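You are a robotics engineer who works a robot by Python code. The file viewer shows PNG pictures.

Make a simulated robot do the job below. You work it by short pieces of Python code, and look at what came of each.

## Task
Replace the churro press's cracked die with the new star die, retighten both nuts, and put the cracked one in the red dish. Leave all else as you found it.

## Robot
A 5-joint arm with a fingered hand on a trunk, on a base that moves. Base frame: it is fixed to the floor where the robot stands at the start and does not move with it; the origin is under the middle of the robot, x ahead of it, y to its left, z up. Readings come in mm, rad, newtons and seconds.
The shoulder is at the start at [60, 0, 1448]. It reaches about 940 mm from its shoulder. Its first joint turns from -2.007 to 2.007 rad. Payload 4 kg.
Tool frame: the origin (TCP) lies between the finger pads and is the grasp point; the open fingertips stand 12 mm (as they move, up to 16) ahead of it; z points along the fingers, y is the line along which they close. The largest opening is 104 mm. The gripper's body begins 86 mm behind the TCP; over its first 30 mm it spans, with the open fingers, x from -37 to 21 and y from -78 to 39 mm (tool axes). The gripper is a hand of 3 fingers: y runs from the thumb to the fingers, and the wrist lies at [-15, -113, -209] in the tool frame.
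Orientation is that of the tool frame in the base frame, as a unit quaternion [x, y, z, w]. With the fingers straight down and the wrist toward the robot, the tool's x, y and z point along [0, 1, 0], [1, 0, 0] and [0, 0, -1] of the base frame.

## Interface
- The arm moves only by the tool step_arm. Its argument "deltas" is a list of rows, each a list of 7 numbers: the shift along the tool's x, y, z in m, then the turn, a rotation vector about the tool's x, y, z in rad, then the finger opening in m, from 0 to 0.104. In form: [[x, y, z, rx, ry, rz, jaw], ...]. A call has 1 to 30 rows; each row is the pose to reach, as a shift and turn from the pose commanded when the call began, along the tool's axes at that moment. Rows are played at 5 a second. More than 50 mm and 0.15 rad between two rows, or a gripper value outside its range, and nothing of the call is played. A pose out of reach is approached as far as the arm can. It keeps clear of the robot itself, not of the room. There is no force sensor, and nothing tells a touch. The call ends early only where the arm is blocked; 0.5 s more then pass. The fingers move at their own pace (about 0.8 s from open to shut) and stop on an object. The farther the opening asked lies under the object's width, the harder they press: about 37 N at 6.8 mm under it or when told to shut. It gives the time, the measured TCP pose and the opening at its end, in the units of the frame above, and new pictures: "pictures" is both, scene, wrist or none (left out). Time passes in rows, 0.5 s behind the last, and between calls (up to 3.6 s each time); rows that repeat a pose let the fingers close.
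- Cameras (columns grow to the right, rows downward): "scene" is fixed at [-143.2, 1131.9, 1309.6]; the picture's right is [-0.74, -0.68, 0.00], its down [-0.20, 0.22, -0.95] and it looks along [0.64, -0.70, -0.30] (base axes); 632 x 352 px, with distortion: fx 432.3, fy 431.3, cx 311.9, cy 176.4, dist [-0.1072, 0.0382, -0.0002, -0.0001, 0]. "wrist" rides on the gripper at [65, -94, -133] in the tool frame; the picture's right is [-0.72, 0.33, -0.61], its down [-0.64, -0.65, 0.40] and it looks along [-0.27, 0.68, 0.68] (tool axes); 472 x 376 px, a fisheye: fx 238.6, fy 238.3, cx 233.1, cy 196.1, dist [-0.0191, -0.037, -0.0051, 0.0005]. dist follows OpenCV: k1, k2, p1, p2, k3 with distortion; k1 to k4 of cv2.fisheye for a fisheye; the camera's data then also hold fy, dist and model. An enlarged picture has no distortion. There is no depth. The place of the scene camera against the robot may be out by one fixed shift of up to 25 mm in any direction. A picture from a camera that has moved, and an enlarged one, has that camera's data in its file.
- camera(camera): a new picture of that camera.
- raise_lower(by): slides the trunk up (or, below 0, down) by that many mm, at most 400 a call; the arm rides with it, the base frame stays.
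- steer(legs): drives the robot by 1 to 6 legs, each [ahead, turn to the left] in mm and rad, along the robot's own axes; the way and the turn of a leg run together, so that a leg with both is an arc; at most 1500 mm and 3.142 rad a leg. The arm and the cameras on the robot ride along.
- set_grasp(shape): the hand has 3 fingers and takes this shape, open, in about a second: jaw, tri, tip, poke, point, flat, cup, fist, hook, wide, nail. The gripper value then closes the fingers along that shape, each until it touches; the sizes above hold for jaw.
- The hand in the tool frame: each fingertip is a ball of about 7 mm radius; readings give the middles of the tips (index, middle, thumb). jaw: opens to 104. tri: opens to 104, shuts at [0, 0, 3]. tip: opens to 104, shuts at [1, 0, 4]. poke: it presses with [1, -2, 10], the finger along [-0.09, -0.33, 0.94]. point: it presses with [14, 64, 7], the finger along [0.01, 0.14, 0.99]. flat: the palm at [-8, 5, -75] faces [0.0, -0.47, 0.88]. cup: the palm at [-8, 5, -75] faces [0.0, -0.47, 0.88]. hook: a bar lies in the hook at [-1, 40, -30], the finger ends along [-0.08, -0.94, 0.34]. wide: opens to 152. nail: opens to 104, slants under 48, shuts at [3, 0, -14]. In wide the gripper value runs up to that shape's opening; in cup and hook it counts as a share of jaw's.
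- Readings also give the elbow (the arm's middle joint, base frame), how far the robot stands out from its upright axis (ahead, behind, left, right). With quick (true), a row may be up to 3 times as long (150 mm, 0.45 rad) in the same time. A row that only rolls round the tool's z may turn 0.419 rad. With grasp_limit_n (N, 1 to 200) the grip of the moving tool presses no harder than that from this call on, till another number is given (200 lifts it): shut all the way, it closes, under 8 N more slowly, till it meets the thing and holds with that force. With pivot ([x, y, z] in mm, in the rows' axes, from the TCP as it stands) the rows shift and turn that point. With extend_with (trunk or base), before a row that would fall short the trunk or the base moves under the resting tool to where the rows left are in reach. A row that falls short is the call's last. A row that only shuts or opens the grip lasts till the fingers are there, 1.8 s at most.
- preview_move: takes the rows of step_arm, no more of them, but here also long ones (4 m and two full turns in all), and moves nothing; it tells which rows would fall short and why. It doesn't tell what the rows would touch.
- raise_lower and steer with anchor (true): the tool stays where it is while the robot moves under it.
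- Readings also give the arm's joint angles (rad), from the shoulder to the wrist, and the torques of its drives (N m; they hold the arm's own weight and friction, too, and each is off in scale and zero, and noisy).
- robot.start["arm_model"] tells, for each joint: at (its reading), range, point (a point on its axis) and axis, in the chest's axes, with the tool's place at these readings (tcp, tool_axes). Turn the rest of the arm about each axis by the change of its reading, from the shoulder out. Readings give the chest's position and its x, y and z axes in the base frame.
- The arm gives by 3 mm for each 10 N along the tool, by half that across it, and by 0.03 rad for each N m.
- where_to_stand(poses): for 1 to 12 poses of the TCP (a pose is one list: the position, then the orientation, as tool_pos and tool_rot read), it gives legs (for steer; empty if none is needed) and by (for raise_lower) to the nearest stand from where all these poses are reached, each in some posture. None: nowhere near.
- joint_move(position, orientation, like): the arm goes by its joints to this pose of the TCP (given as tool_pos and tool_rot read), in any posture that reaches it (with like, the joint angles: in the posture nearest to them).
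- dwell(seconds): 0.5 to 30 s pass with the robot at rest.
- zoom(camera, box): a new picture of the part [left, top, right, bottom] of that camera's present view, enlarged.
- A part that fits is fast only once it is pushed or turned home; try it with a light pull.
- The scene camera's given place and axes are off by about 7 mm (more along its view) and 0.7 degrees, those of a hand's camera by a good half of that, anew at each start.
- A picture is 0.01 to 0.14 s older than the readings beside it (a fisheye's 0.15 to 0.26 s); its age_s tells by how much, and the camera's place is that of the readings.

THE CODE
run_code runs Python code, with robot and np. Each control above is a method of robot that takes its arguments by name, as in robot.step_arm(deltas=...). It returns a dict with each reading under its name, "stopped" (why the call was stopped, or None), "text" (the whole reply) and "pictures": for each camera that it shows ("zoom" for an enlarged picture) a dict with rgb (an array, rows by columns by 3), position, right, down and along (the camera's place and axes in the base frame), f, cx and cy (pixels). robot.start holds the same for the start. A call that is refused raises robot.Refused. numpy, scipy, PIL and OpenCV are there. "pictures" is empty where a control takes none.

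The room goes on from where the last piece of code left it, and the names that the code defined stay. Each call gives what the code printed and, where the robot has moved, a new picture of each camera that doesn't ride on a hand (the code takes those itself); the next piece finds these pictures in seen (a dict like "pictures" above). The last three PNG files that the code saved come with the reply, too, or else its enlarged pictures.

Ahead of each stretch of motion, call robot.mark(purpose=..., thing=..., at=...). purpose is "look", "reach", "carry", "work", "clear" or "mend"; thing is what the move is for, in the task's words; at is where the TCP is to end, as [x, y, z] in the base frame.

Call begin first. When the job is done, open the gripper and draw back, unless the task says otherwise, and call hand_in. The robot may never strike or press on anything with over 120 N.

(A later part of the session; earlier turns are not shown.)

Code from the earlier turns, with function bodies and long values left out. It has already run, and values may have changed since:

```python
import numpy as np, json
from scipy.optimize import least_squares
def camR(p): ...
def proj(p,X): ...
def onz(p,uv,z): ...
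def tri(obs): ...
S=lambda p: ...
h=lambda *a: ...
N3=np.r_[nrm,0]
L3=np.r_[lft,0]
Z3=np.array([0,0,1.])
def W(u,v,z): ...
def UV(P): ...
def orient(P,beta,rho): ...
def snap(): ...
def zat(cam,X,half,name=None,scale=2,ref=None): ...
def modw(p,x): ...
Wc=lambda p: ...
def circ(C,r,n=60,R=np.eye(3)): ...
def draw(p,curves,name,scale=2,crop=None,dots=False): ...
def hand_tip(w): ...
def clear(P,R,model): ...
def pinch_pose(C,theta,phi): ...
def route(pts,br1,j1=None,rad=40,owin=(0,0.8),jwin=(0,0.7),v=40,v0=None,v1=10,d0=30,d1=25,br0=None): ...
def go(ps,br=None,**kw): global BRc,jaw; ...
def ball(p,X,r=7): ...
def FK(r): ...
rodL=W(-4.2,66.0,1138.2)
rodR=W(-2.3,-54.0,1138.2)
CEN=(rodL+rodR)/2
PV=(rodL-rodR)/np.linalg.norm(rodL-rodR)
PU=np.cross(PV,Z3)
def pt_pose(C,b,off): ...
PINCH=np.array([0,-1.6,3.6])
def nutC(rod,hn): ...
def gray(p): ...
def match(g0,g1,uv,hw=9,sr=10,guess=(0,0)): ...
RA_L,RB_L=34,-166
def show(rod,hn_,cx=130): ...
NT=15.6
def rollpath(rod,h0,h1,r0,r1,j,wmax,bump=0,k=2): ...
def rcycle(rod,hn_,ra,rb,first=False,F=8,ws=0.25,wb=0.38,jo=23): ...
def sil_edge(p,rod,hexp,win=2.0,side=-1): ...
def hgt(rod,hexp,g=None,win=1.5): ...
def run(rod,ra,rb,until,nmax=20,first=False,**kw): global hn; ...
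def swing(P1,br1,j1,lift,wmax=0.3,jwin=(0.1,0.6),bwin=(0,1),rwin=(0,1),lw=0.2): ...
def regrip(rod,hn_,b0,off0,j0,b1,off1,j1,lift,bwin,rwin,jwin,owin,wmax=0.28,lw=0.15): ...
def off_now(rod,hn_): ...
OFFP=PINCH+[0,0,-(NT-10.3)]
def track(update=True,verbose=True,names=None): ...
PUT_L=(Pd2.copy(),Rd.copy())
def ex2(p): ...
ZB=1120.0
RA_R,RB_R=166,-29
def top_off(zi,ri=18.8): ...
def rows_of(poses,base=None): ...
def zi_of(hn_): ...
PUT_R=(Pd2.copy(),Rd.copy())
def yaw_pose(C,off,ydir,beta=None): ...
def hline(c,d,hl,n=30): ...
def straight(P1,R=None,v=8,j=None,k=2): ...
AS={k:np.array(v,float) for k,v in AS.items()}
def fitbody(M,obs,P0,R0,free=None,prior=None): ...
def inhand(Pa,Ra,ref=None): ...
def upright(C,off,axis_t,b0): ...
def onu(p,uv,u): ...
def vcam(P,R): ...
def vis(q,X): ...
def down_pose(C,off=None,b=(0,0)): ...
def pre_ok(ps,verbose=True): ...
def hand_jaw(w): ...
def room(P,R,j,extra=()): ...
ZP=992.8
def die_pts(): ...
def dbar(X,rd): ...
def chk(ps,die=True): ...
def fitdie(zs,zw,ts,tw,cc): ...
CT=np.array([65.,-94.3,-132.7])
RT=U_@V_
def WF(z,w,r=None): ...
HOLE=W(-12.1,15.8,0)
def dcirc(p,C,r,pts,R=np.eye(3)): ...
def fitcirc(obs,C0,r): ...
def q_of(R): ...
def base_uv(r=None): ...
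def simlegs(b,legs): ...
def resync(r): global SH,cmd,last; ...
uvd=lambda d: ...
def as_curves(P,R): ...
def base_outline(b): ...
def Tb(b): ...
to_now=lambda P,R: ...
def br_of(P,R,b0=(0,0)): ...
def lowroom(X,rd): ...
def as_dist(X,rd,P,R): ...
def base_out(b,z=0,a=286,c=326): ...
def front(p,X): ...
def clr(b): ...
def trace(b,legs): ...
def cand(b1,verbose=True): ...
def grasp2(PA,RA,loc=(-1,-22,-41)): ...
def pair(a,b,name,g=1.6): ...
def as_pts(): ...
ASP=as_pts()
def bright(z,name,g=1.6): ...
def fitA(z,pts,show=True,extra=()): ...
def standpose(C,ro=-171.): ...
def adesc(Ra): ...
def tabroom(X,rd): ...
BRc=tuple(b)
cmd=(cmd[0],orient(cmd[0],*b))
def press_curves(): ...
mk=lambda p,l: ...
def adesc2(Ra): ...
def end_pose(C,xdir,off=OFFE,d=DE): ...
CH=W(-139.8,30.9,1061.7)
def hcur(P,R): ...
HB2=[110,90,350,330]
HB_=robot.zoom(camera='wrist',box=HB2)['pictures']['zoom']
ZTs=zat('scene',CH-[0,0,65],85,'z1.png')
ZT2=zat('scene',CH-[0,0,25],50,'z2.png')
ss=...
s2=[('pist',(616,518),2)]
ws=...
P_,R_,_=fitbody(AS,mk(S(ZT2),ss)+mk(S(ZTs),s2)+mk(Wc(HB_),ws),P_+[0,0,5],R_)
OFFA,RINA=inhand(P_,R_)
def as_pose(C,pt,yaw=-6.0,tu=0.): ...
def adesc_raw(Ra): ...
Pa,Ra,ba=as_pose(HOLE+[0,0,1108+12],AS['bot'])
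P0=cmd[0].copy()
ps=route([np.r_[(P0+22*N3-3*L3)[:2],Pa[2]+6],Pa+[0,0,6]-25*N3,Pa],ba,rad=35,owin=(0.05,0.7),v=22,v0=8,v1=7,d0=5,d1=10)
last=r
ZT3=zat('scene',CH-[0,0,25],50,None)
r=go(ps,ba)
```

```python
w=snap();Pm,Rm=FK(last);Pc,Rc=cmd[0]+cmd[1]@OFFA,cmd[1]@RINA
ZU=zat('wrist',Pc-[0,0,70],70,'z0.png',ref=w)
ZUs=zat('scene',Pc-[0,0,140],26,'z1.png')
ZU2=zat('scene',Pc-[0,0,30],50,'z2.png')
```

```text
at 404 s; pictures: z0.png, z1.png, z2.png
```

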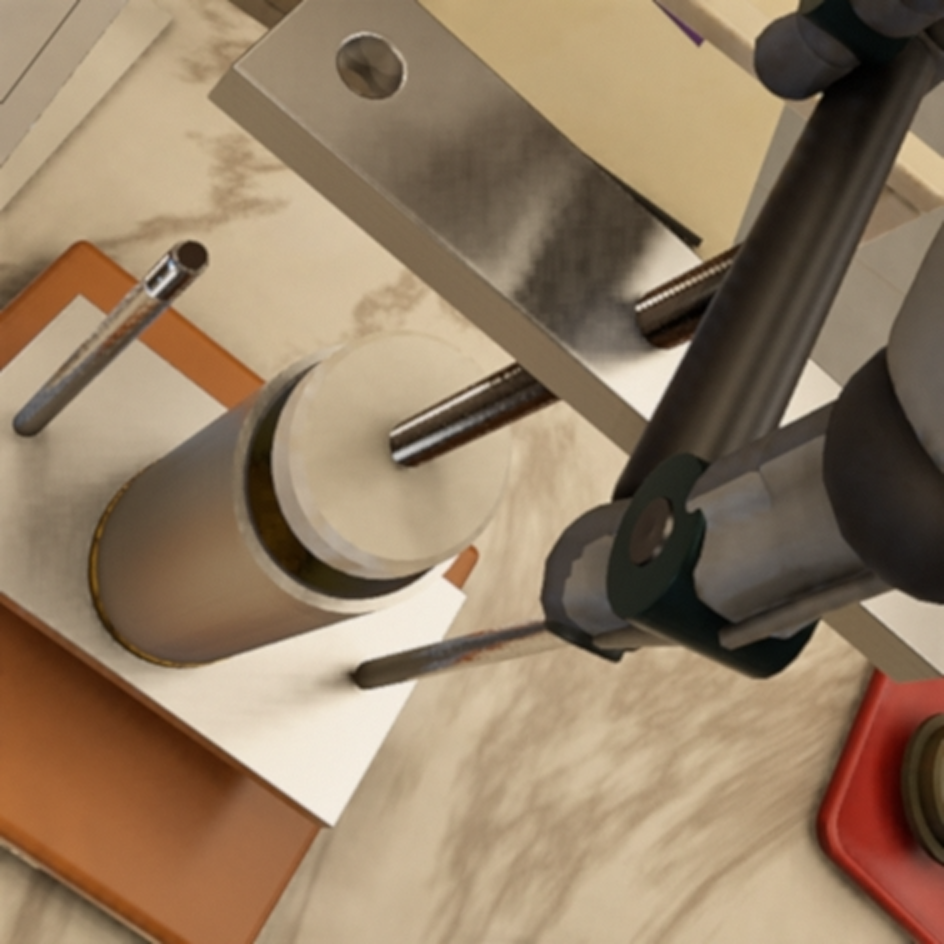

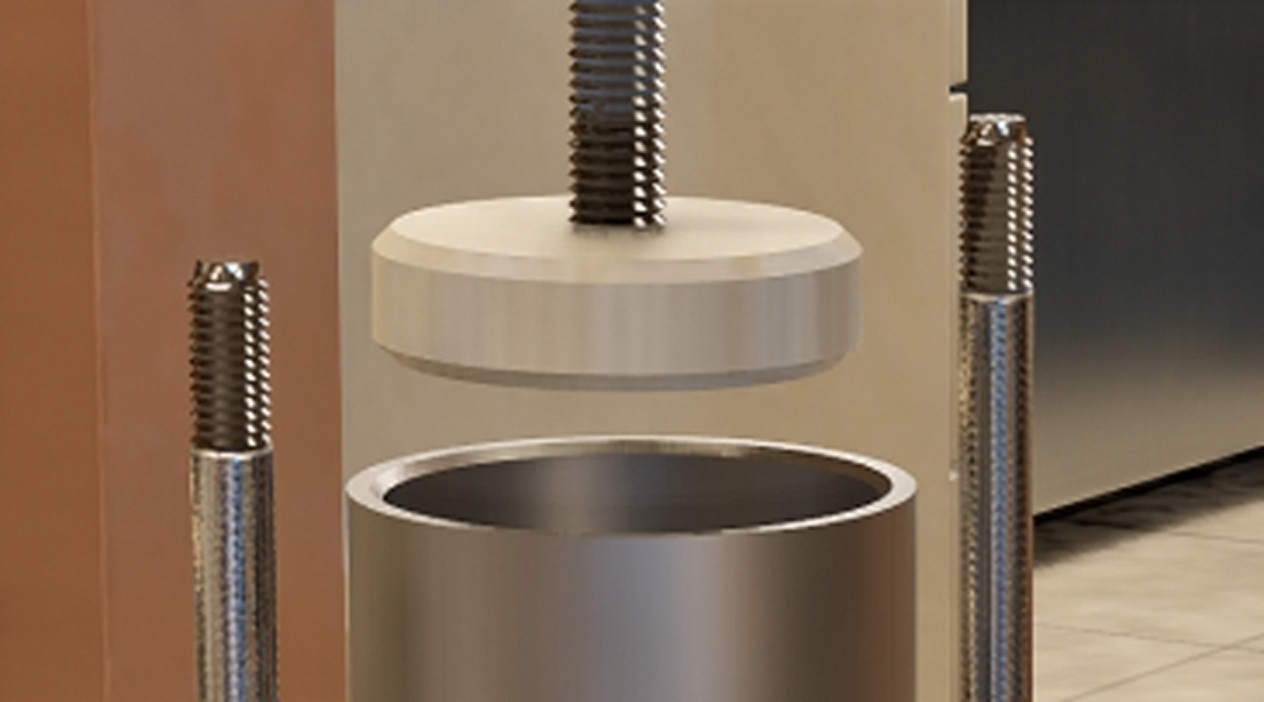

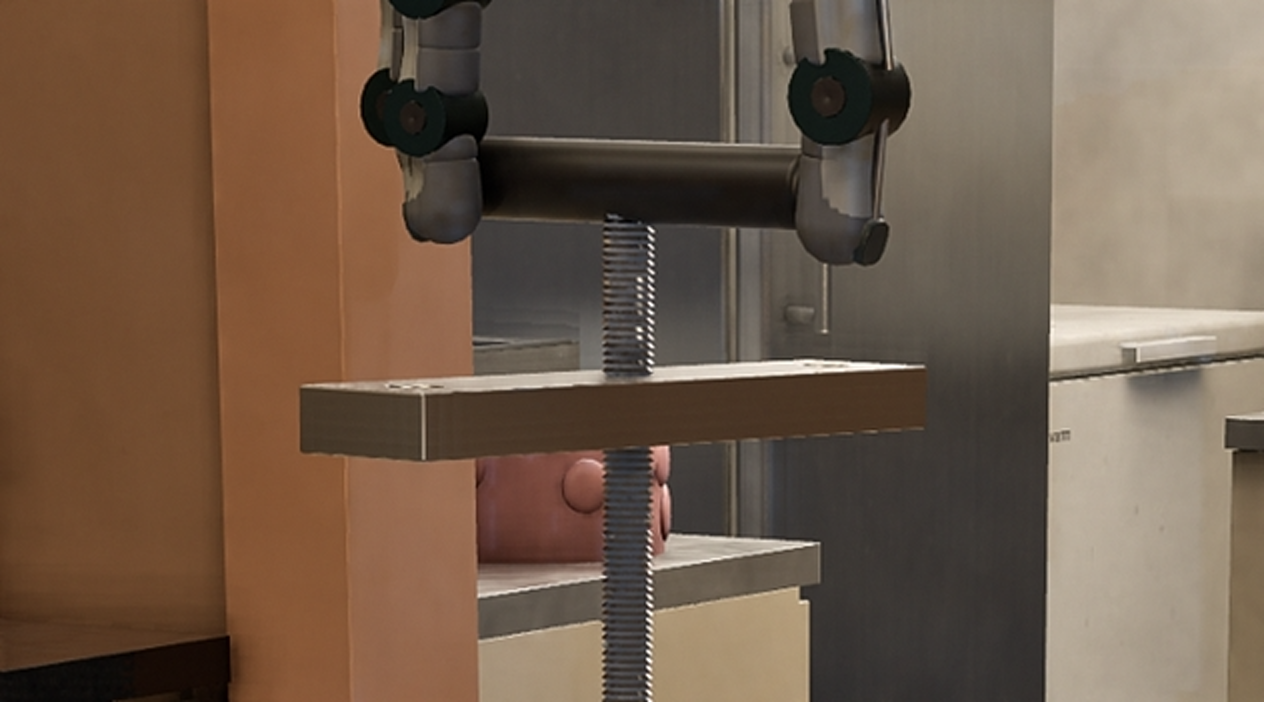

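```python
def wfix(z,pts,circs=()):
    q=Wc(z)
    def f(x):
        p=modw(q,x);e=[(proj(p,X)[0]*2-np.array(uv))/s for X,uv,s in pts]
        e+=[dcirc(p,C,r,pp)/3 for C,r,pp in circs]
        return np.r_[np.concatenate(e),x[:3]/1.2,x[3:]/0.003]
    s=least_squares(f,np.zeros(6)+1e-4,x_scale=[1,1,1,.003,.003,.003]);print('wfix',s.x.round(3),np.sqrt((s.fun**2).mean()).round(2));return modw(q,s.x)
print('rod tips in scene',proj(S(ZUs),[rodL,rodR,HOLE+[0,0,1107.6]])*2)
bz=lambda q,z:np.r_[q[:2],z]
wq=wfix(ZU,[(rodL,(191,256),2),(bz(rodL,ZP),(27,423),3),(bz(rodR,ZP),(368,675),3)],[(HOLE+[0,0,1107.6],29,[(234,490),(247,412),(290,366),(250,552),(290,592),(350,614),(410,600)])])
ss=[('LB',(301,385),1.5),('LF',(423,394),1.5),('LBb',(302,453),1.5),('LFb',(424,461),1.5),('RF',(926,367),1.5),('RFb',(925,428),1.5),('sp',(629,373),2),('holeL',(415,385),3)]
ws=[('LF',(235,67),2),('LFb',(208,97),3),('holeL',(372,66),2),('sp',(661,322),5),('pist',(404,446),3)]
P_,R_,_=fitbody(AS,mk(S(ZU2),ss)+mk(S(ZUs),[('pist',(617,228),2)])+mk(wq,ws),Pc,Rc)
print(UV(P_).round(1),adesc2(R_),'bot',UV(P_+R_@AS['bot']).round(1),'hole',UV(HOLE))
draw(wq,as_curves(P_,R_)+[circ(HOLE+[0,0,1107.6],29)],'z0.png');draw(S(ZUs),as_curves(P_,R_)+[circ(HOLE+[0,0,1107.6],29)],'z1.png')
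```

```text
rod tips in scene [[229.734 257.039]
 [999.898 114.546]
 [633.102 485.524]]
wfix [ 0.085  0.964 -0.193 -0.003  0.002 -0.001] 0.65
loc [  -0.    -0.4 1261.7] tilt of axis (u,v) deg [ 0.11 -1.23] yaw 0.21 free 0.0 rms 0.98
[ -12.2   14.9 1261.7] [-0.02 -1.24 -5.78] bot [ -12.1   18.  1120.5] hole [-12.1  15.8   0. ]
at 404 s; pictures: z0.png, z1.png
```

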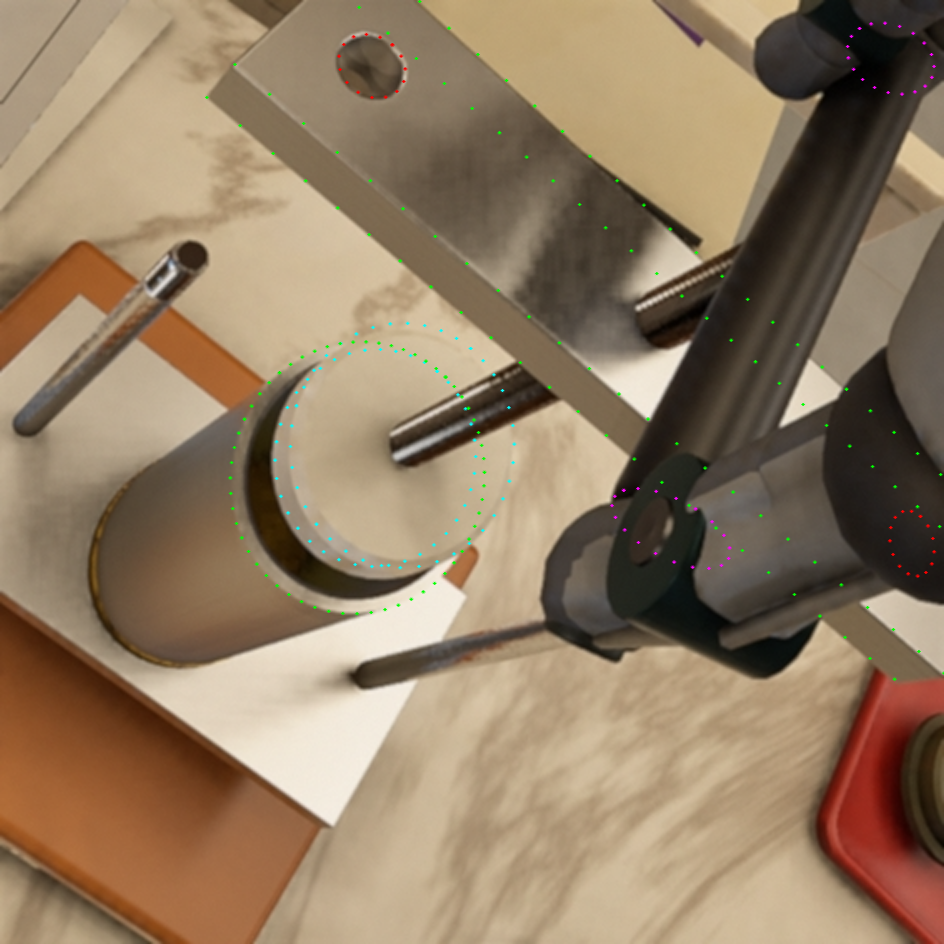

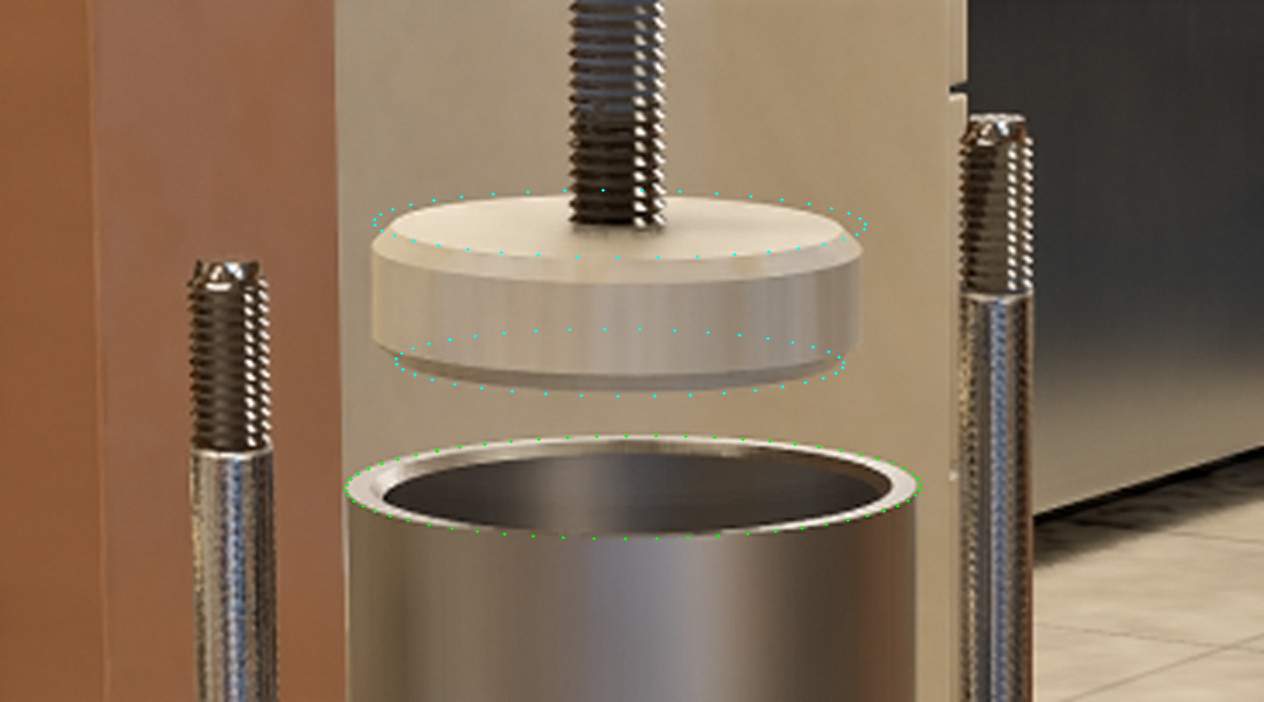

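```python
OFFA,RINA=inhand(P_,R_)
P0=cmd[0].copy()
seq=[(-0.8,2),(-1.8,5),(-2.2,9),(-2.2,13),(-2.2,17),(-2.2,22),(-2.1,30),(-1.8,40),(-1.4,50),(-1.0,59),(-0.7,66),(-0.6,70.5),(-0.6,72)]
ps=[(P0+dv*L3-0.1*N3-[0,0,k],orient(P0+dv*L3-[0,0,k],*BRc),74) for dv,k in seq]
r=go(ps)
```

```text
t 406.6 uvz [ -18.    19.  1188.1] err uvz [-0.2  0.4 -2.6] [-0.001 -0.001  0.001] w 89.8 tq [  1.04 -18.12  -6.78  -1.75   0.03] tips [[5.8, 41.4, 5.8], [-10.4, 55.5, 4.5], [-0.5, -43.0, 3.8]]
at 407 s; pictures: scene
```

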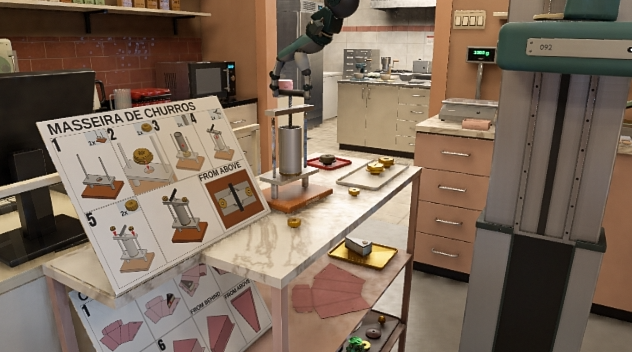

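```python
w=snap();Pc,Rc=cmd[0]+cmd[1]@OFFA,cmd[1]@RINA
ZV=zat('wrist',Pc-[0,0,60],95,'z0.png',ref=w)
ZVs=zat('scene',Pc-[0,0,48],32,'z1.png')
print(UV(Pc))
```

```text
[ -12.28    14.334 1189.697]
at 407 s; pictures: z0.png, z1.png
```

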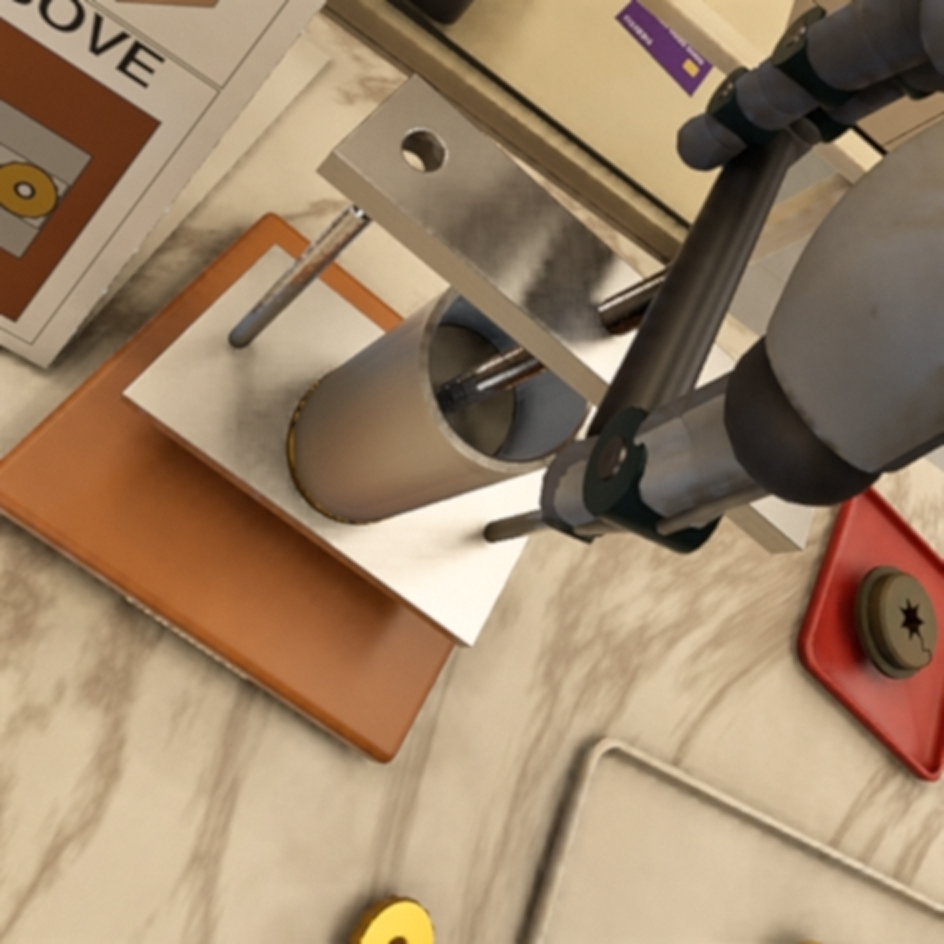

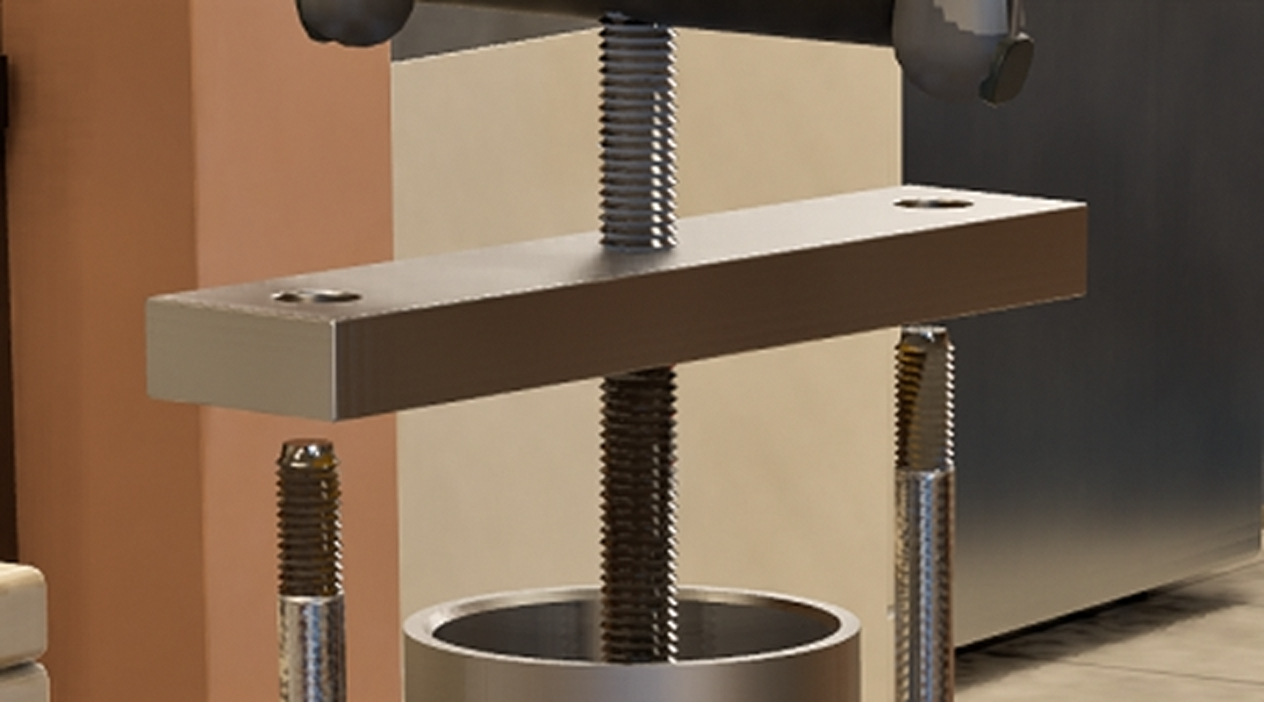

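```python
wq=wfix(ZV,[(bz(rodL,ZP),(239,339),3),(bz(rodR,ZP),(492,532),3),(bz(rodL,1120.0),(358,214),4)],[(HOLE+[0,0,1107.6],29,[(422,360),(430,315),(432,410),(460,452),(510,473)]),(HOLE+[0,0,ZP+2],29,[(287,450),(300,490),(340,521),(297,405)])])
ss=[('LB',(146,297),1.5),('LF',(334,321),1.5),('LBb',(148,397),1.5),('LFb',(335,421),1.5),('RF',(1087,203),1.5),('RFb',(1086,294),1.5),('sp',(638,243),3),('holeL',(317,296),1.5),('holeR',(934,204),1.5)]
ws=[('LF',(334,152),2),('LFb',(316,172),3),('holeL',(425,150),2),('LB',(414,73),3),('sp',(616,314),5),('RF',(803,549),2)]
P_,R_,_=fitbody(AS,mk(S(ZVs),ss)+mk(wq,ws),Pc,Rc)
print(UV(P_).round(1),adesc2(R_))
for n,q in (('holeL',rodL),('holeR',rodR)): print(n,uvd(P_+R_@(AS[n]-[0,0,11.8])-q).round(1))
print(proj(S(ZVs),[rodL,rodR])*2,'seen (308,442),(924,330)')
```

```text
wfix [-0.012  0.839 -0.411 -0.003  0.002 -0.001] 0.9
loc [  -0.4   -1.4 1189.8] tilt of axis (u,v) deg [-0.14 -0.62] yaw 0.38 free 0.0 rms 0.82
[ -12.6   14.  1189.8] [-0.21 -0.6  -5.61]
holeL [-0.8 -0.8  5.4]
holeR [ 0.  -0.9  4.1]
[[309.705 441.015]
 [928.393 326.547]] seen (308,442),(924,330)
at 407 s; pictures: none, as the robot has not moved
```

```python
P0=cmd[0].copy();sh=0.6*N3+1.0*L3
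seq=[(0.5,0.8),(1,2),(1,4),(1,6.5),(1,10),(1,14)]
r=go([(P0+sh*t-[0,0,k],orient(P0+sh*t-[0,0,k],*BRc),74) for t,k in seq])
ZVs2=zat('scene',Pc-[0,0,48],32,'z1.png')
```

```text
t 408.2 uvz [ -16.8   19.  1174.1] err uvz [ 0.5 -0.6 -2.6] [-0.001  0.001  0.   ] w 89.6 tq [  0.61 -18.47  -6.58  -1.91   0.05] tips [[5.8, 41.4, 5.8], [-10.4, 55.5, 4.5], [0.0, -42.8, 3.9]]
at 408 s; pictures: scene, z1.png
```

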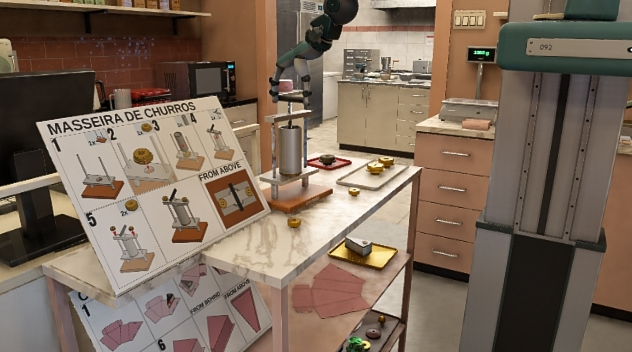

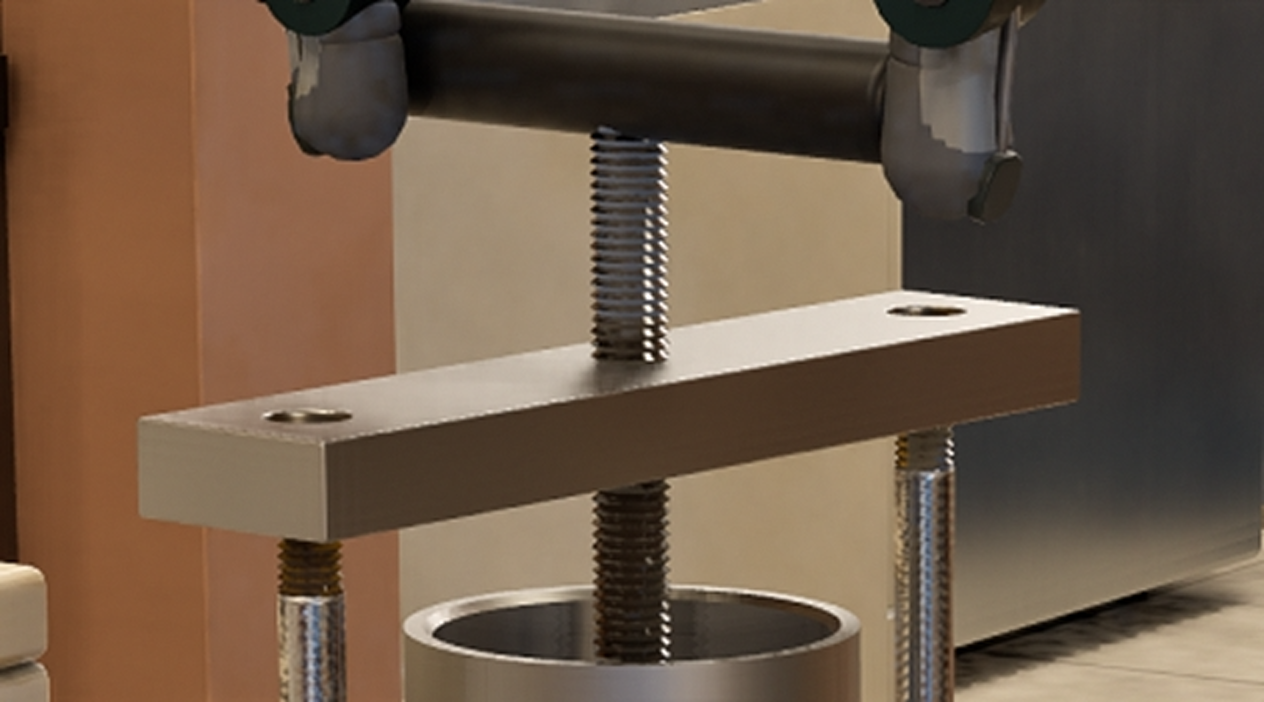

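```python
P0=cmd[0].copy()
r=go([(P0-[0,0,k],orient(P0-[0,0,k],*BRc),74) for k in (4,10,15.5,19.5,21.5,22.2)])
robot.mark(purpose='clear',thing='crossbar with plunger',at=[float(x) for x in cmd[0]])
r=go([(cmd[0],cmd[1],103)])
```

```text
t 409.4 uvz [ -17.5   20.3 1152.6] err uvz [-0.2  0.6 -1.9] [0.    0.002 0.001] w 89.6 tq [  1.13 -17.84  -5.82  -1.67   0.  ] tips [[5.8, 41.4, 5.8], [-10.4, 55.5, 4.5], [-0.3, -44.5, 4.1]]
t 410.8 uvz [ -17.6   20.1 1152.4] err uvz [-0.3  0.5 -2.1] [-0.001  0.     0.002] w 99.4 tq [  0.86 -16.16  -4.23  -0.93  -0.02] tips [[6.6, 56.9, 3.4], [-10.3, 58.9, 4.4], [1.6, -58.9, 1.9]]
at 411 s; pictures: scene
```

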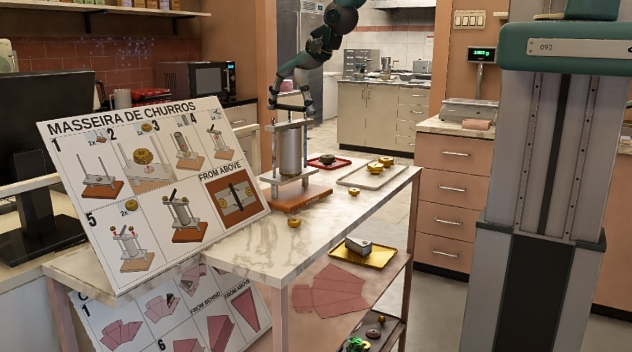

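```python
ZW=zat('scene',bz(CEN,1125),34,'z1.png')
RPs=np.c_[PU,PV,Z3]
draw(S(ZW),as_curves(bz(CEN,1155),RPs),'z1.png')
print('OFFP',OFFP,'NT',NT,'ZB',ZB,RA_L,RB_L,RA_R,RB_R)
for n in ('PUT_L','PUT_R','GRIP_L','GRIP_R'):
    v=globals()[n];print(n,{k:(x if k!='img' else '') for k,x in v.items()} if isinstance(v,dict) else v)
```

```text
OFFP [ 0.  -1.6 -1.7] NT 15.6 ZB 1120.0 34 -166 166 -29
PUT_L (array([474.867, 529.692, 934.7  ]), array([[-0.488,  0.873, -0.   ],
       [ 0.873,  0.488,  0.   ],
       [ 0.   , -0.   , -1.   ]]))
PUT_R (array([508.158, 275.194, 935.1  ]), array([[ 0.052,  0.999,  0.   ],
       [ 0.999, -0.052,  0.   ],
       [ 0.   , -0.   , -1.   ]]))
GRIP_L {'P': array([ 599.32 ,  473.046, 1139.1  ]), 'R': array([[-0.308,  0.951,  0.   ],
       [ 0.951,  0.308, -0.   ],
       [-0.   ,  0.   , -1.   ]]), 'img': ''}
GRIP_R {'P': array([ 610.816,  353.997, 1139.148]), 'R': array([[-0.097,  0.995, -0.001],
       [ 0.995,  0.097, -0.001],
       [-0.   , -0.001, -1.   ]]), 'img': ''}
at 411 s; pictures: z1.png
```

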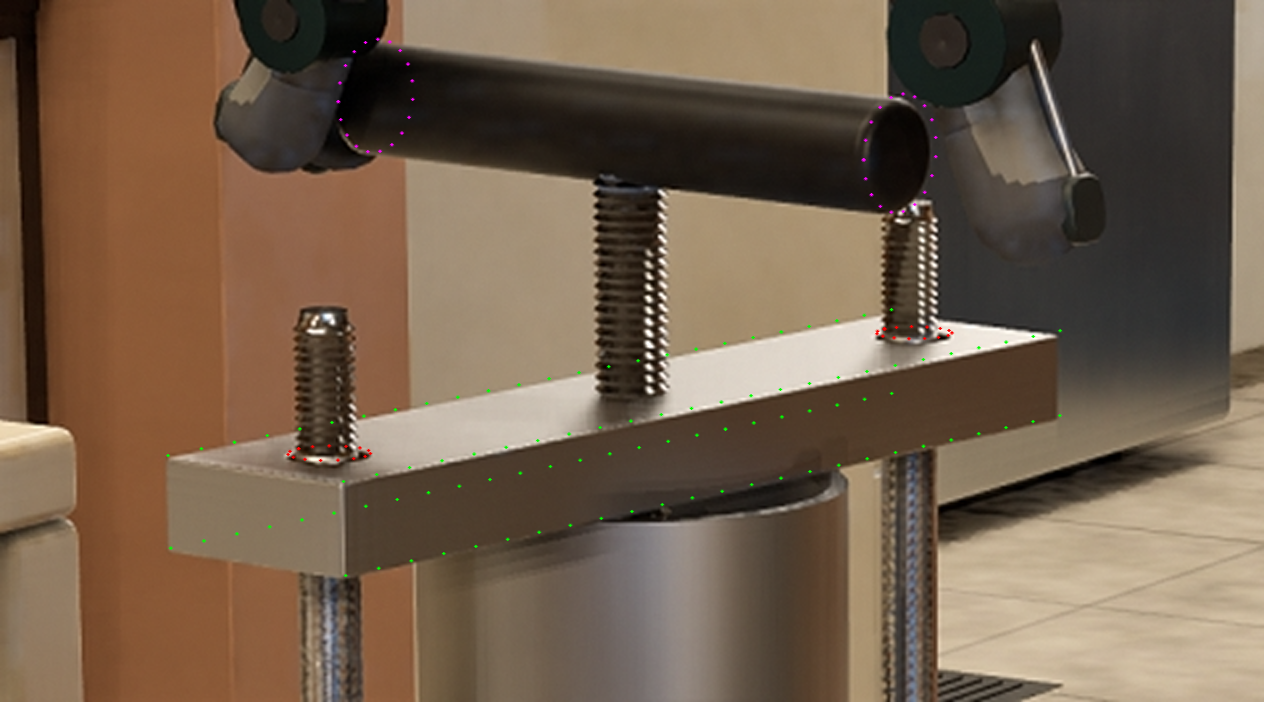

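```python
P0=cmd[0].copy()
P1=P0+[0,0,44]+3*N3
ps=route([P0+[0,0,14]+3*N3,P1],(0,0),103,rad=5,owin=(0.5,1),v=16,v0=7,v1=10,d0=8,d1=3)
robot.mark(purpose='clear',thing='crossbar with plunger',at=[float(x) for x in P1])
r=go(ps,(0,0))
r=robot.set_grasp(shape='tip');last=r;jaw=104;print(r['text'])
print(PINCH,track())
CL=PUT_L[0]+PUT_L[1]@PINCH;CR=PUT_R[0]+PUT_R[1]@PINCH;print(UV(CL),UV(CR))
w=snap()
zs=zat('scene',CL,14,'z1.png');draw(S(zs),[circ(CL+[0,0,5],15),circ(CL+[0,0,5],4)],'z1.png')
zs2=zat('scene',CR,14,'z2.png');draw(S(zs2),[circ(CR+[0,0,5],15),circ(CR+[0,0,5],4)],'z2.png')
```

```text
t 412.3 uvz [ -14.3   20.1 1196.9] err uvz [-0.   0.5 -1.6] [ 0.002  0.002 -0.002] w 99.1 tq [  1.35 -15.92  -4.79  -0.88  -0.06] tips [[5.4, 56.2, 4.6], [-10.5, 57.6, 3.9], [1.2, -57.9, 1.9]]
clock: 413.2
tool_pos: [599.8, 416.6, 1198.1]
tool_rot: [0.63, 0.777, 0.0, -0.001]
width: 104.0
shape: tip
fingertips: [[1.9, 58.9, 1.7], [-9.2, -3.2, -41.9], [0.0, -58.9, 2.0]]
joint angles: [1.562, 0.661, 0.0, 1.941, 0.0, -0.105, 0.003]
joint torques: [0.89, -15.71, -0.96, -4.94, -0.01, -0.89, -0.02]
elbow: [280.4, 334.2, 1691.3]
trunk travel left (down, up): [-960.0, 30.0]
robot x, y, heading: [64.1, 229.7, 1.773]
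stands out: [286.0, 286.0, 326.0, 633.0]
chest position: [62.0, 225.5, 1446.4]
chest axes: [[-0.2009, 0.9796, 0.0], [-0.9796, -0.2009, 0.0001], [0.0001, 0.0, 1.0]]
press moved [ 0.09 -0.13  0.01] now [-12.   15.3] -5.99 n 7 rms 0.14
[ 0.  -1.6  3.6] [ 0.11  -0.106  0.   ]
[-115.   155.   931.1] [-135.  -100.   931.5]
at 413 s; pictures: scene, z1.png, z2.png
```

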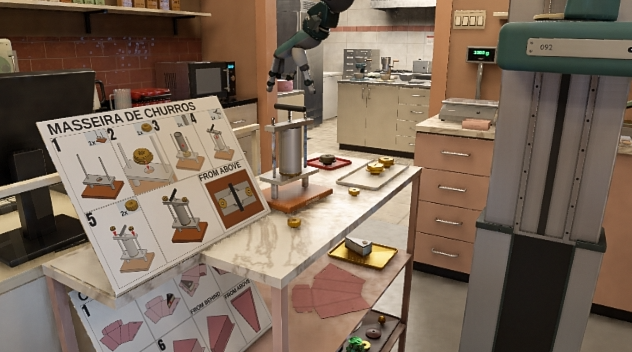

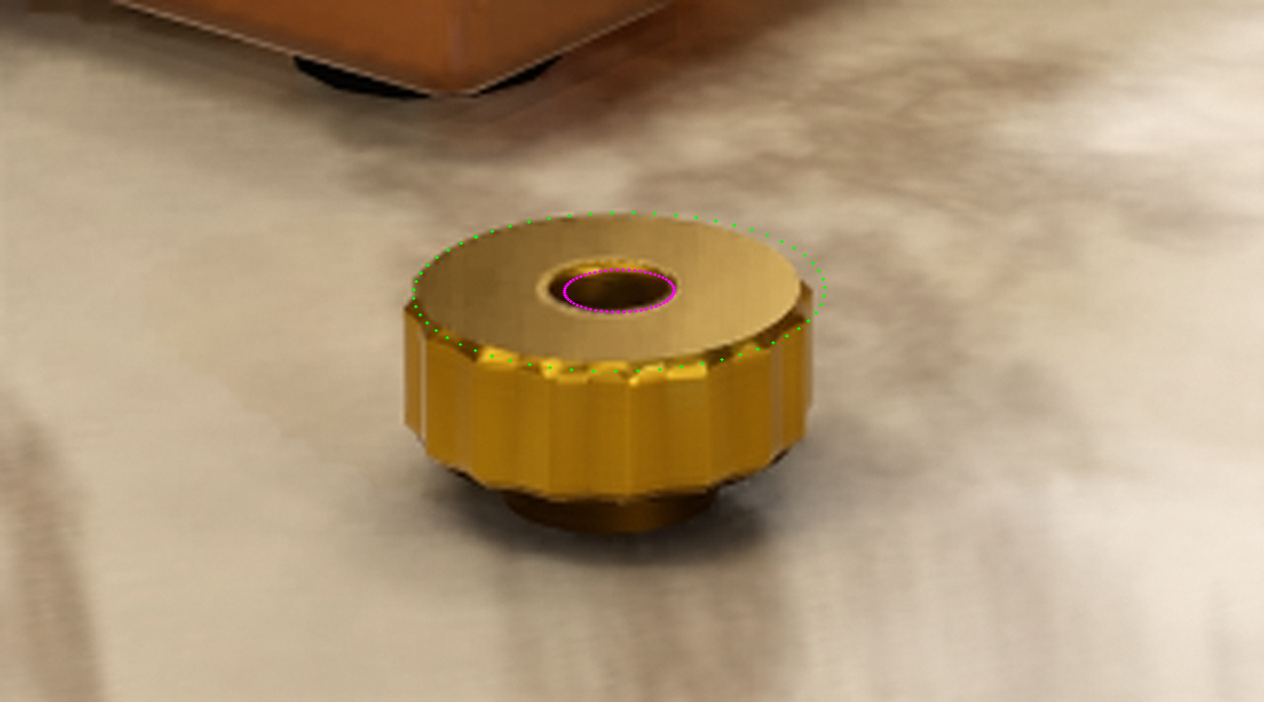

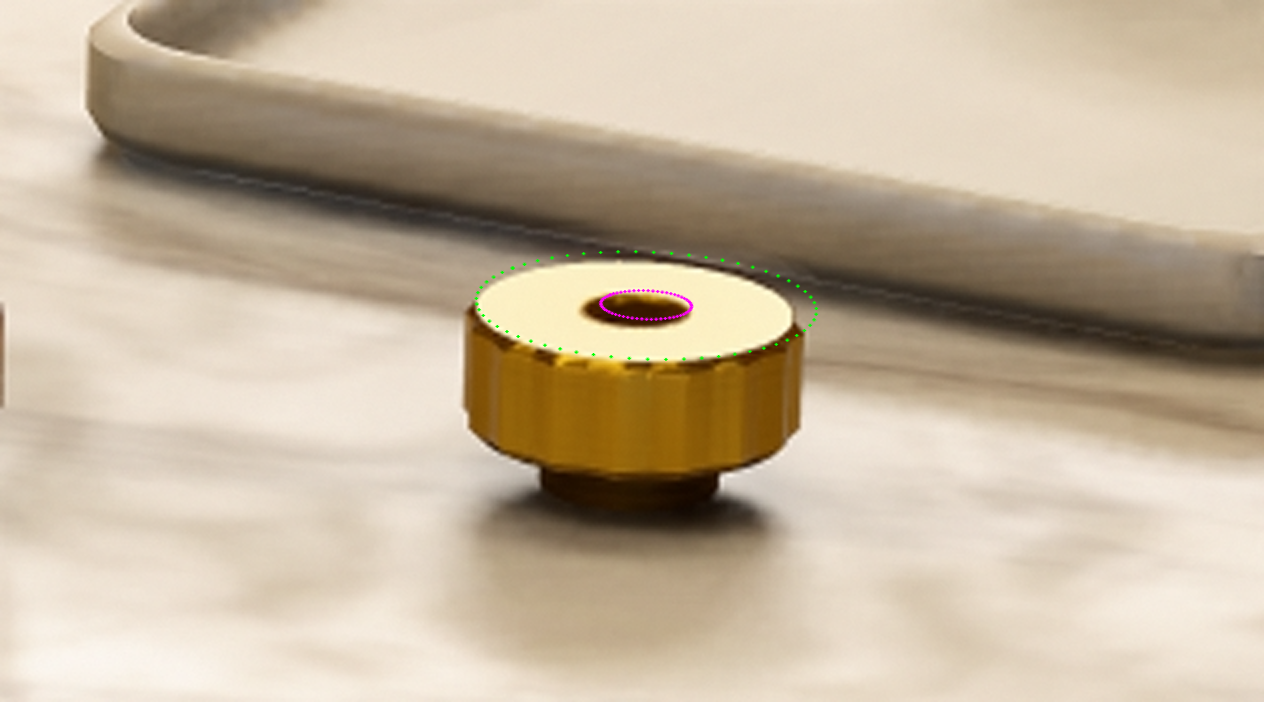

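```python
def tiproom(P,R,j):
    c,rd=hand_tip(j);X=P+c@R.T;return np.r_[tabroom(X,rd)[:4],clear(P,R,(c,rd))[:3]]
CL=W(-114.3,155.4,931.2)
Pn,Rn=pinch_pose(CL,0,0)
ps=route([W(-95,95,1180),Pn+[0,0,90],Pn],(0,0),44,rad=70,jwin=(0.25,0.75),v=42,v0=14,v1=8,d0=5,d1=12)
for P,R,j in ps: print(UV(P).round(0),round(j),tiproom(P,R,j))
robot.mark(purpose='reach',thing='left nut',at=[float(x) for x in Pn])
if pre_ok(ps) and min(tiproom(*p)[1:].min() for p in ps)>8: r=go(ps,(0,0))
```

```text
[ -19.   24. 1197.] 104 [264.  108.   82.   76.   74.3  28.7  55.9]
[ -33.   37. 1194.] 104 [261.  104.   77.   59.   66.1  31.3  48.2]
[ -55.   58. 1188.] 104 [255.  104.   72.   38.   56.7  43.   48.8]
[ -80.   84. 1172.] 104 [238.  108.   71.   27.   40.1  54.7  68.2]
[ -96.  107. 1143.] 93 [210.  111.   77.   41.   34.2  66.4  85.8]
[-103.  124. 1107.] 74 [174.  107.   82.   61.   45.1  78.1 101.9]
[-107.  138. 1069.] 55 [136.  101.   82.   71.   57.5  85.  108.1]
[-111.  148. 1030.] 44 [ 97.   90.   67.   78.   61.   95.7 118.6]
[-112.  154.  994.] 44 [ 60.   74.   54.   83.   68.9 107.5 128.5]
[-113.  156.  970.] 44 [ 37.   63.   49.   84.   78.8 116.1 135.3]
[-113.  156.  956.] 44 [ 22.   56.   46.   85.   86.4 121.3 139.9]
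[-113.  156.  946.] 44 [ 13.   51.   40.   85.   91.3 124.8 142.7]
[-113.  156.  939.] 44 [  5.   48.   36.   85.   95.3 128.2 145.4]
[-113.  156.  935.] 44 [  1.   46.   34.   85.   97.4 129.9 146.9]
t 416.3 uvz [-112.6  155.4  933.6] err uvz [ 0.2 -0.4 -1.2] [ 0.     0.003 -0.004] w 44.0 tq [  0.95 -17.28  -1.28  -0.98  -0.02] tips [[-0.1, 29.7, 3.9], [-9.2, -3.5, -46.9], [-0.6, -30.7, 1.4]]
at 416 s; pictures: scene
```

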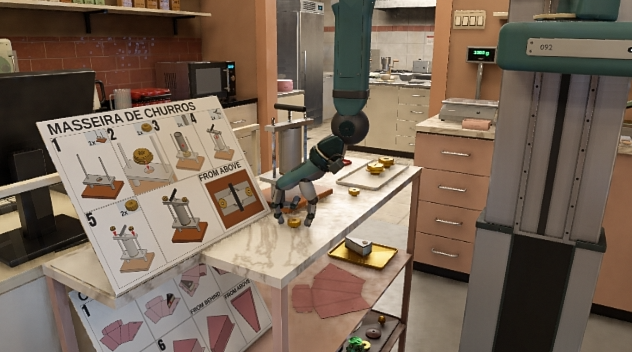

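```python
w=snap();Pm,Rm=FK(last)
tips=[cmd[0]+cmd[1]@np.array(t) for t in [(0.8,44/2+6.2,3.8),(0.4,-44/2-7.9,2.9)]]
zw=zat('wrist',CL,45,None,ref=w);q=Wc(zw);draw(q,[circ(CL+[0,0,5],14.2),np.vstack([ball(q,t) for t in tips])],'z0.png')
zs=zat('scene',CL,22,None);q=S(zs);draw(q,[circ(CL+[0,0,5],14.2),np.vstack([ball(q,t) for t in tips])],'z1.png')
```

```text
at 416 s; pictures: z0.png, z1.png
```

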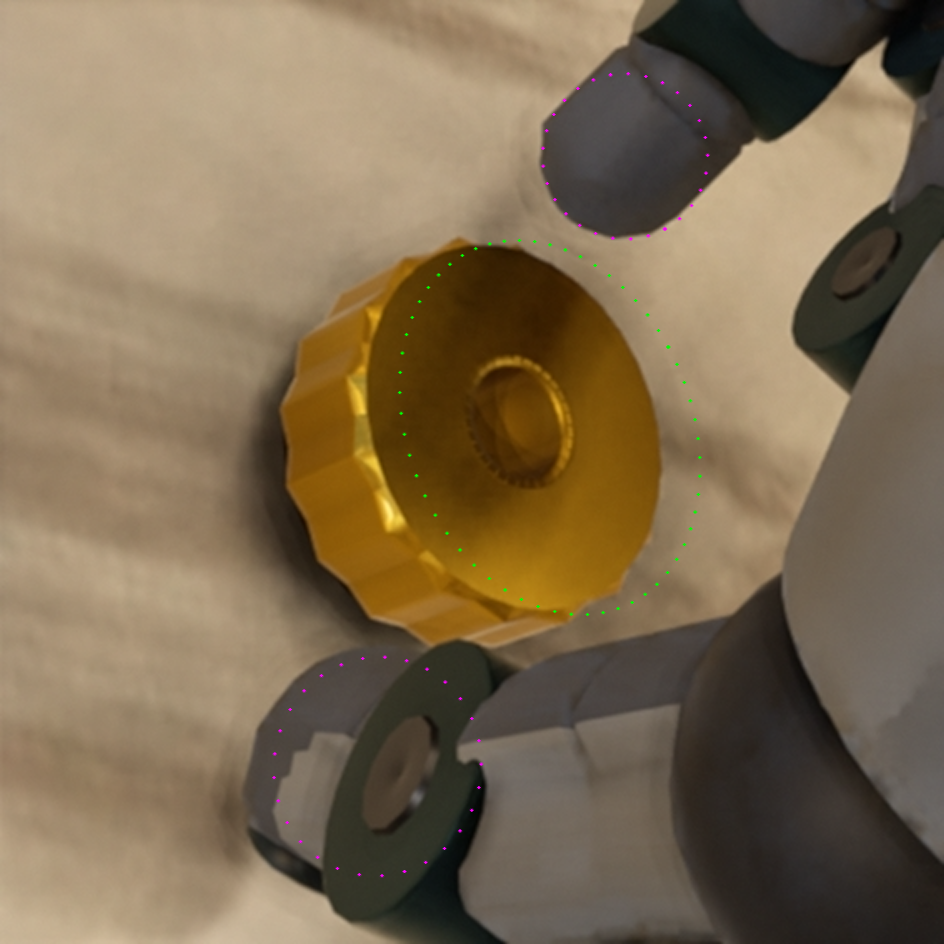

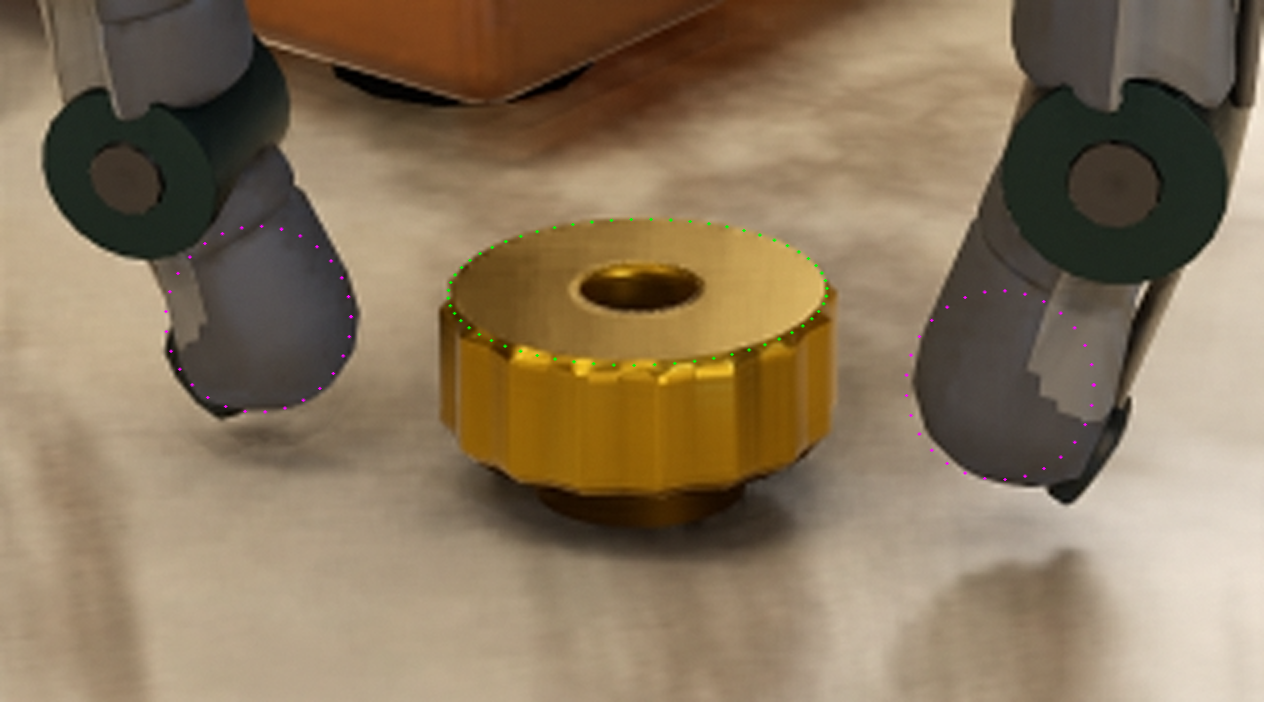

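```python
def WK(z,w):
    """zoom picture z with the camera placed by the commanded tool pose"""
    Pm,Rm=cmd;dR=(Rm@RT)@camR(w).T;q=dict(z);q['position']=Pm+Rm@CT;q['right'],q['down'],q['along']=(dR@camR(z)).T;return Wc(q)
for q in (Wc(zw),WK(zw,w)):
    X,e=tri([(q,h(520,424)),(S(zs),h(640,288))]);print(UV(X).round(1),np.round(e,2),(cmd[1].T@(X-cmd[0])).round(1), 'on z',(cmd[1].T@(onz(q,h(520,424),936.2)-cmd[0])).round(1))
    print([(cmd[1].T@(onz(q,h(*p),cmd[0][2]-zz)-cmd[0])).round(1) for p,zz in (((624,155),3.8),((352,762),2.9))])
print(OFFP)
```

```text
[-116.9  157.6  937.2] [0.9 0.9] [ 2.9 -3.4 -2.4] on z [ 2.7 -3.9 -1.4]
[array([ 0.9, 28.2,  3.8]), array([  2.2, -30.8,   2.9])]
[-115.5  156.8  937.1] [0.02 0.02] [ 1.6 -2.3 -2.3] on z [ 1.2 -1.7 -1.4]
[array([-0.6, 30.8,  3.8]), array([  0.7, -29. ,   2.9])]
[ 0.  -1.6 -1.7]
at 416 s; pictures: none, as the robot has not moved
```

```python
P0=cmd[0]+cmd[1]@[1.3,-0.4,0];R0=orient(P0,0,0)
r=go([(P0,R0,38),(P0,R0,18)],grasp_limit_n=12)
if 18.5<r['width']<30:
    Ph,Rh=pinch_pose(nutC(rodL,18.2+5.5),0,0)
    ps=route([P0+[0,0,60],W(-100,120,Ph[2]+18),Ph+[0,0,16]+8*L3-15*N3,Ph],(0,0),18,rad=45,v=36,v0=8,v1=6,d0=6,d1=8)
    for P,R,j in ps: print(UV(P).round(0),round(j),tiproom(P,R,24))
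    print(pre_ok(ps))
```

```text
t 417.6 uvz [-113.5  157.6  933.4] err uvz [ 0.   0.7 -1.4] [ 0.001  0.002 -0.   ] w 27.3 tq [  0.81 -17.26  -1.58  -0.97  -0.02] tips [[0.7, 17.9, 3.1], [-8.4, -3.5, -51.7], [0.5, -19.1, 2.4]]
[-114.  157.  939.] 18 [  5.   56.   37.   86.   96.3 129.2 146.6]
[-114.  157.  948.] 18 [ 14.   61.   42.   86.   91.6 125.3 143.4]
[-113.  157.  963.] 18 [ 29.   68.   49.   86.   83.5 119.7 138.9]
[-113.  155.  987.] 18 [ 54.   79.   53.   84.   72.4 110.8 131.4]
[-111.  151. 1021.] 18 [ 88.   94.   69.   80.   63.7  99.7 122.1]
[-109.  145. 1055.] 18 [122.  109.   82.   74.   61.4  90.8 114.7]
[-106.  138. 1089.] 18 [156.  123.   94.   73.   56.1  87.1 110.3]
[-104.  131. 1123.] 18 [190.  137.   95.   68.   58.   91.5 109.6]
[ -97.  122. 1156.] 18 [223.  147.  103.   69.   68.9  84.5 102.8]
[ -72.  107. 1174.] 18 [240.  134.   91.   57.   56.3  75.7  87.5]
[ -44.   94. 1174.] 18 [240.  111.   75.   33.   42.5  60.2  72.3]
[ -26.   86. 1170.] 18 [237.   96.   67.   21.   38.4  51.2  63.8]
[ -16.   81. 1166.] 18 [233.   87.   60.   16.   34.5  46.9  57.3]
[ -10.   78. 1163.] 18 [229.   82.   55.   14.   31.1  43.6  52.2]
[  -6.   76. 1160.] 18 [226.   78.   51.   14.   28.2  40.9  48.7]
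[  -4.   75. 1158.] 18 [224.   76.   48.   13.   26.8  39.5  47.2]
True
at 418 s; pictures: scene
```

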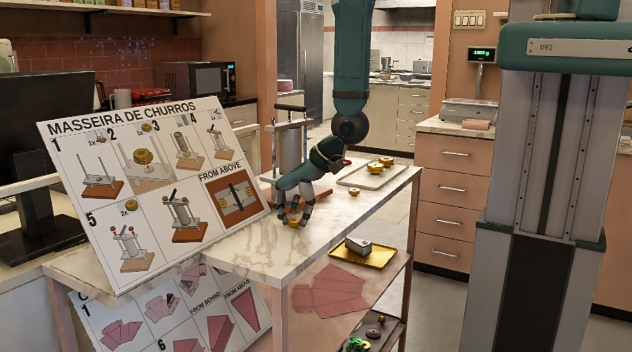

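```python
robot.mark(purpose='carry',thing='left nut',at=[float(x) for x in Ph-[0,0,18]])
r=go(ps,(0,0))
```

```text
t 421.1 uvz [  -3.6   75.6 1155.9] err uvz [ 0.6  0.5 -1.7] [-0.001  0.006 -0.001] w 26.0 tq [  1.14 -17.21  -4.47  -1.04  -0.08] tips [[0.5, 18.3, 2.5], [-9.0, -3.0, -58.0], [0.5, -19.1, 2.4]]
at 421 s; pictures: scene
```

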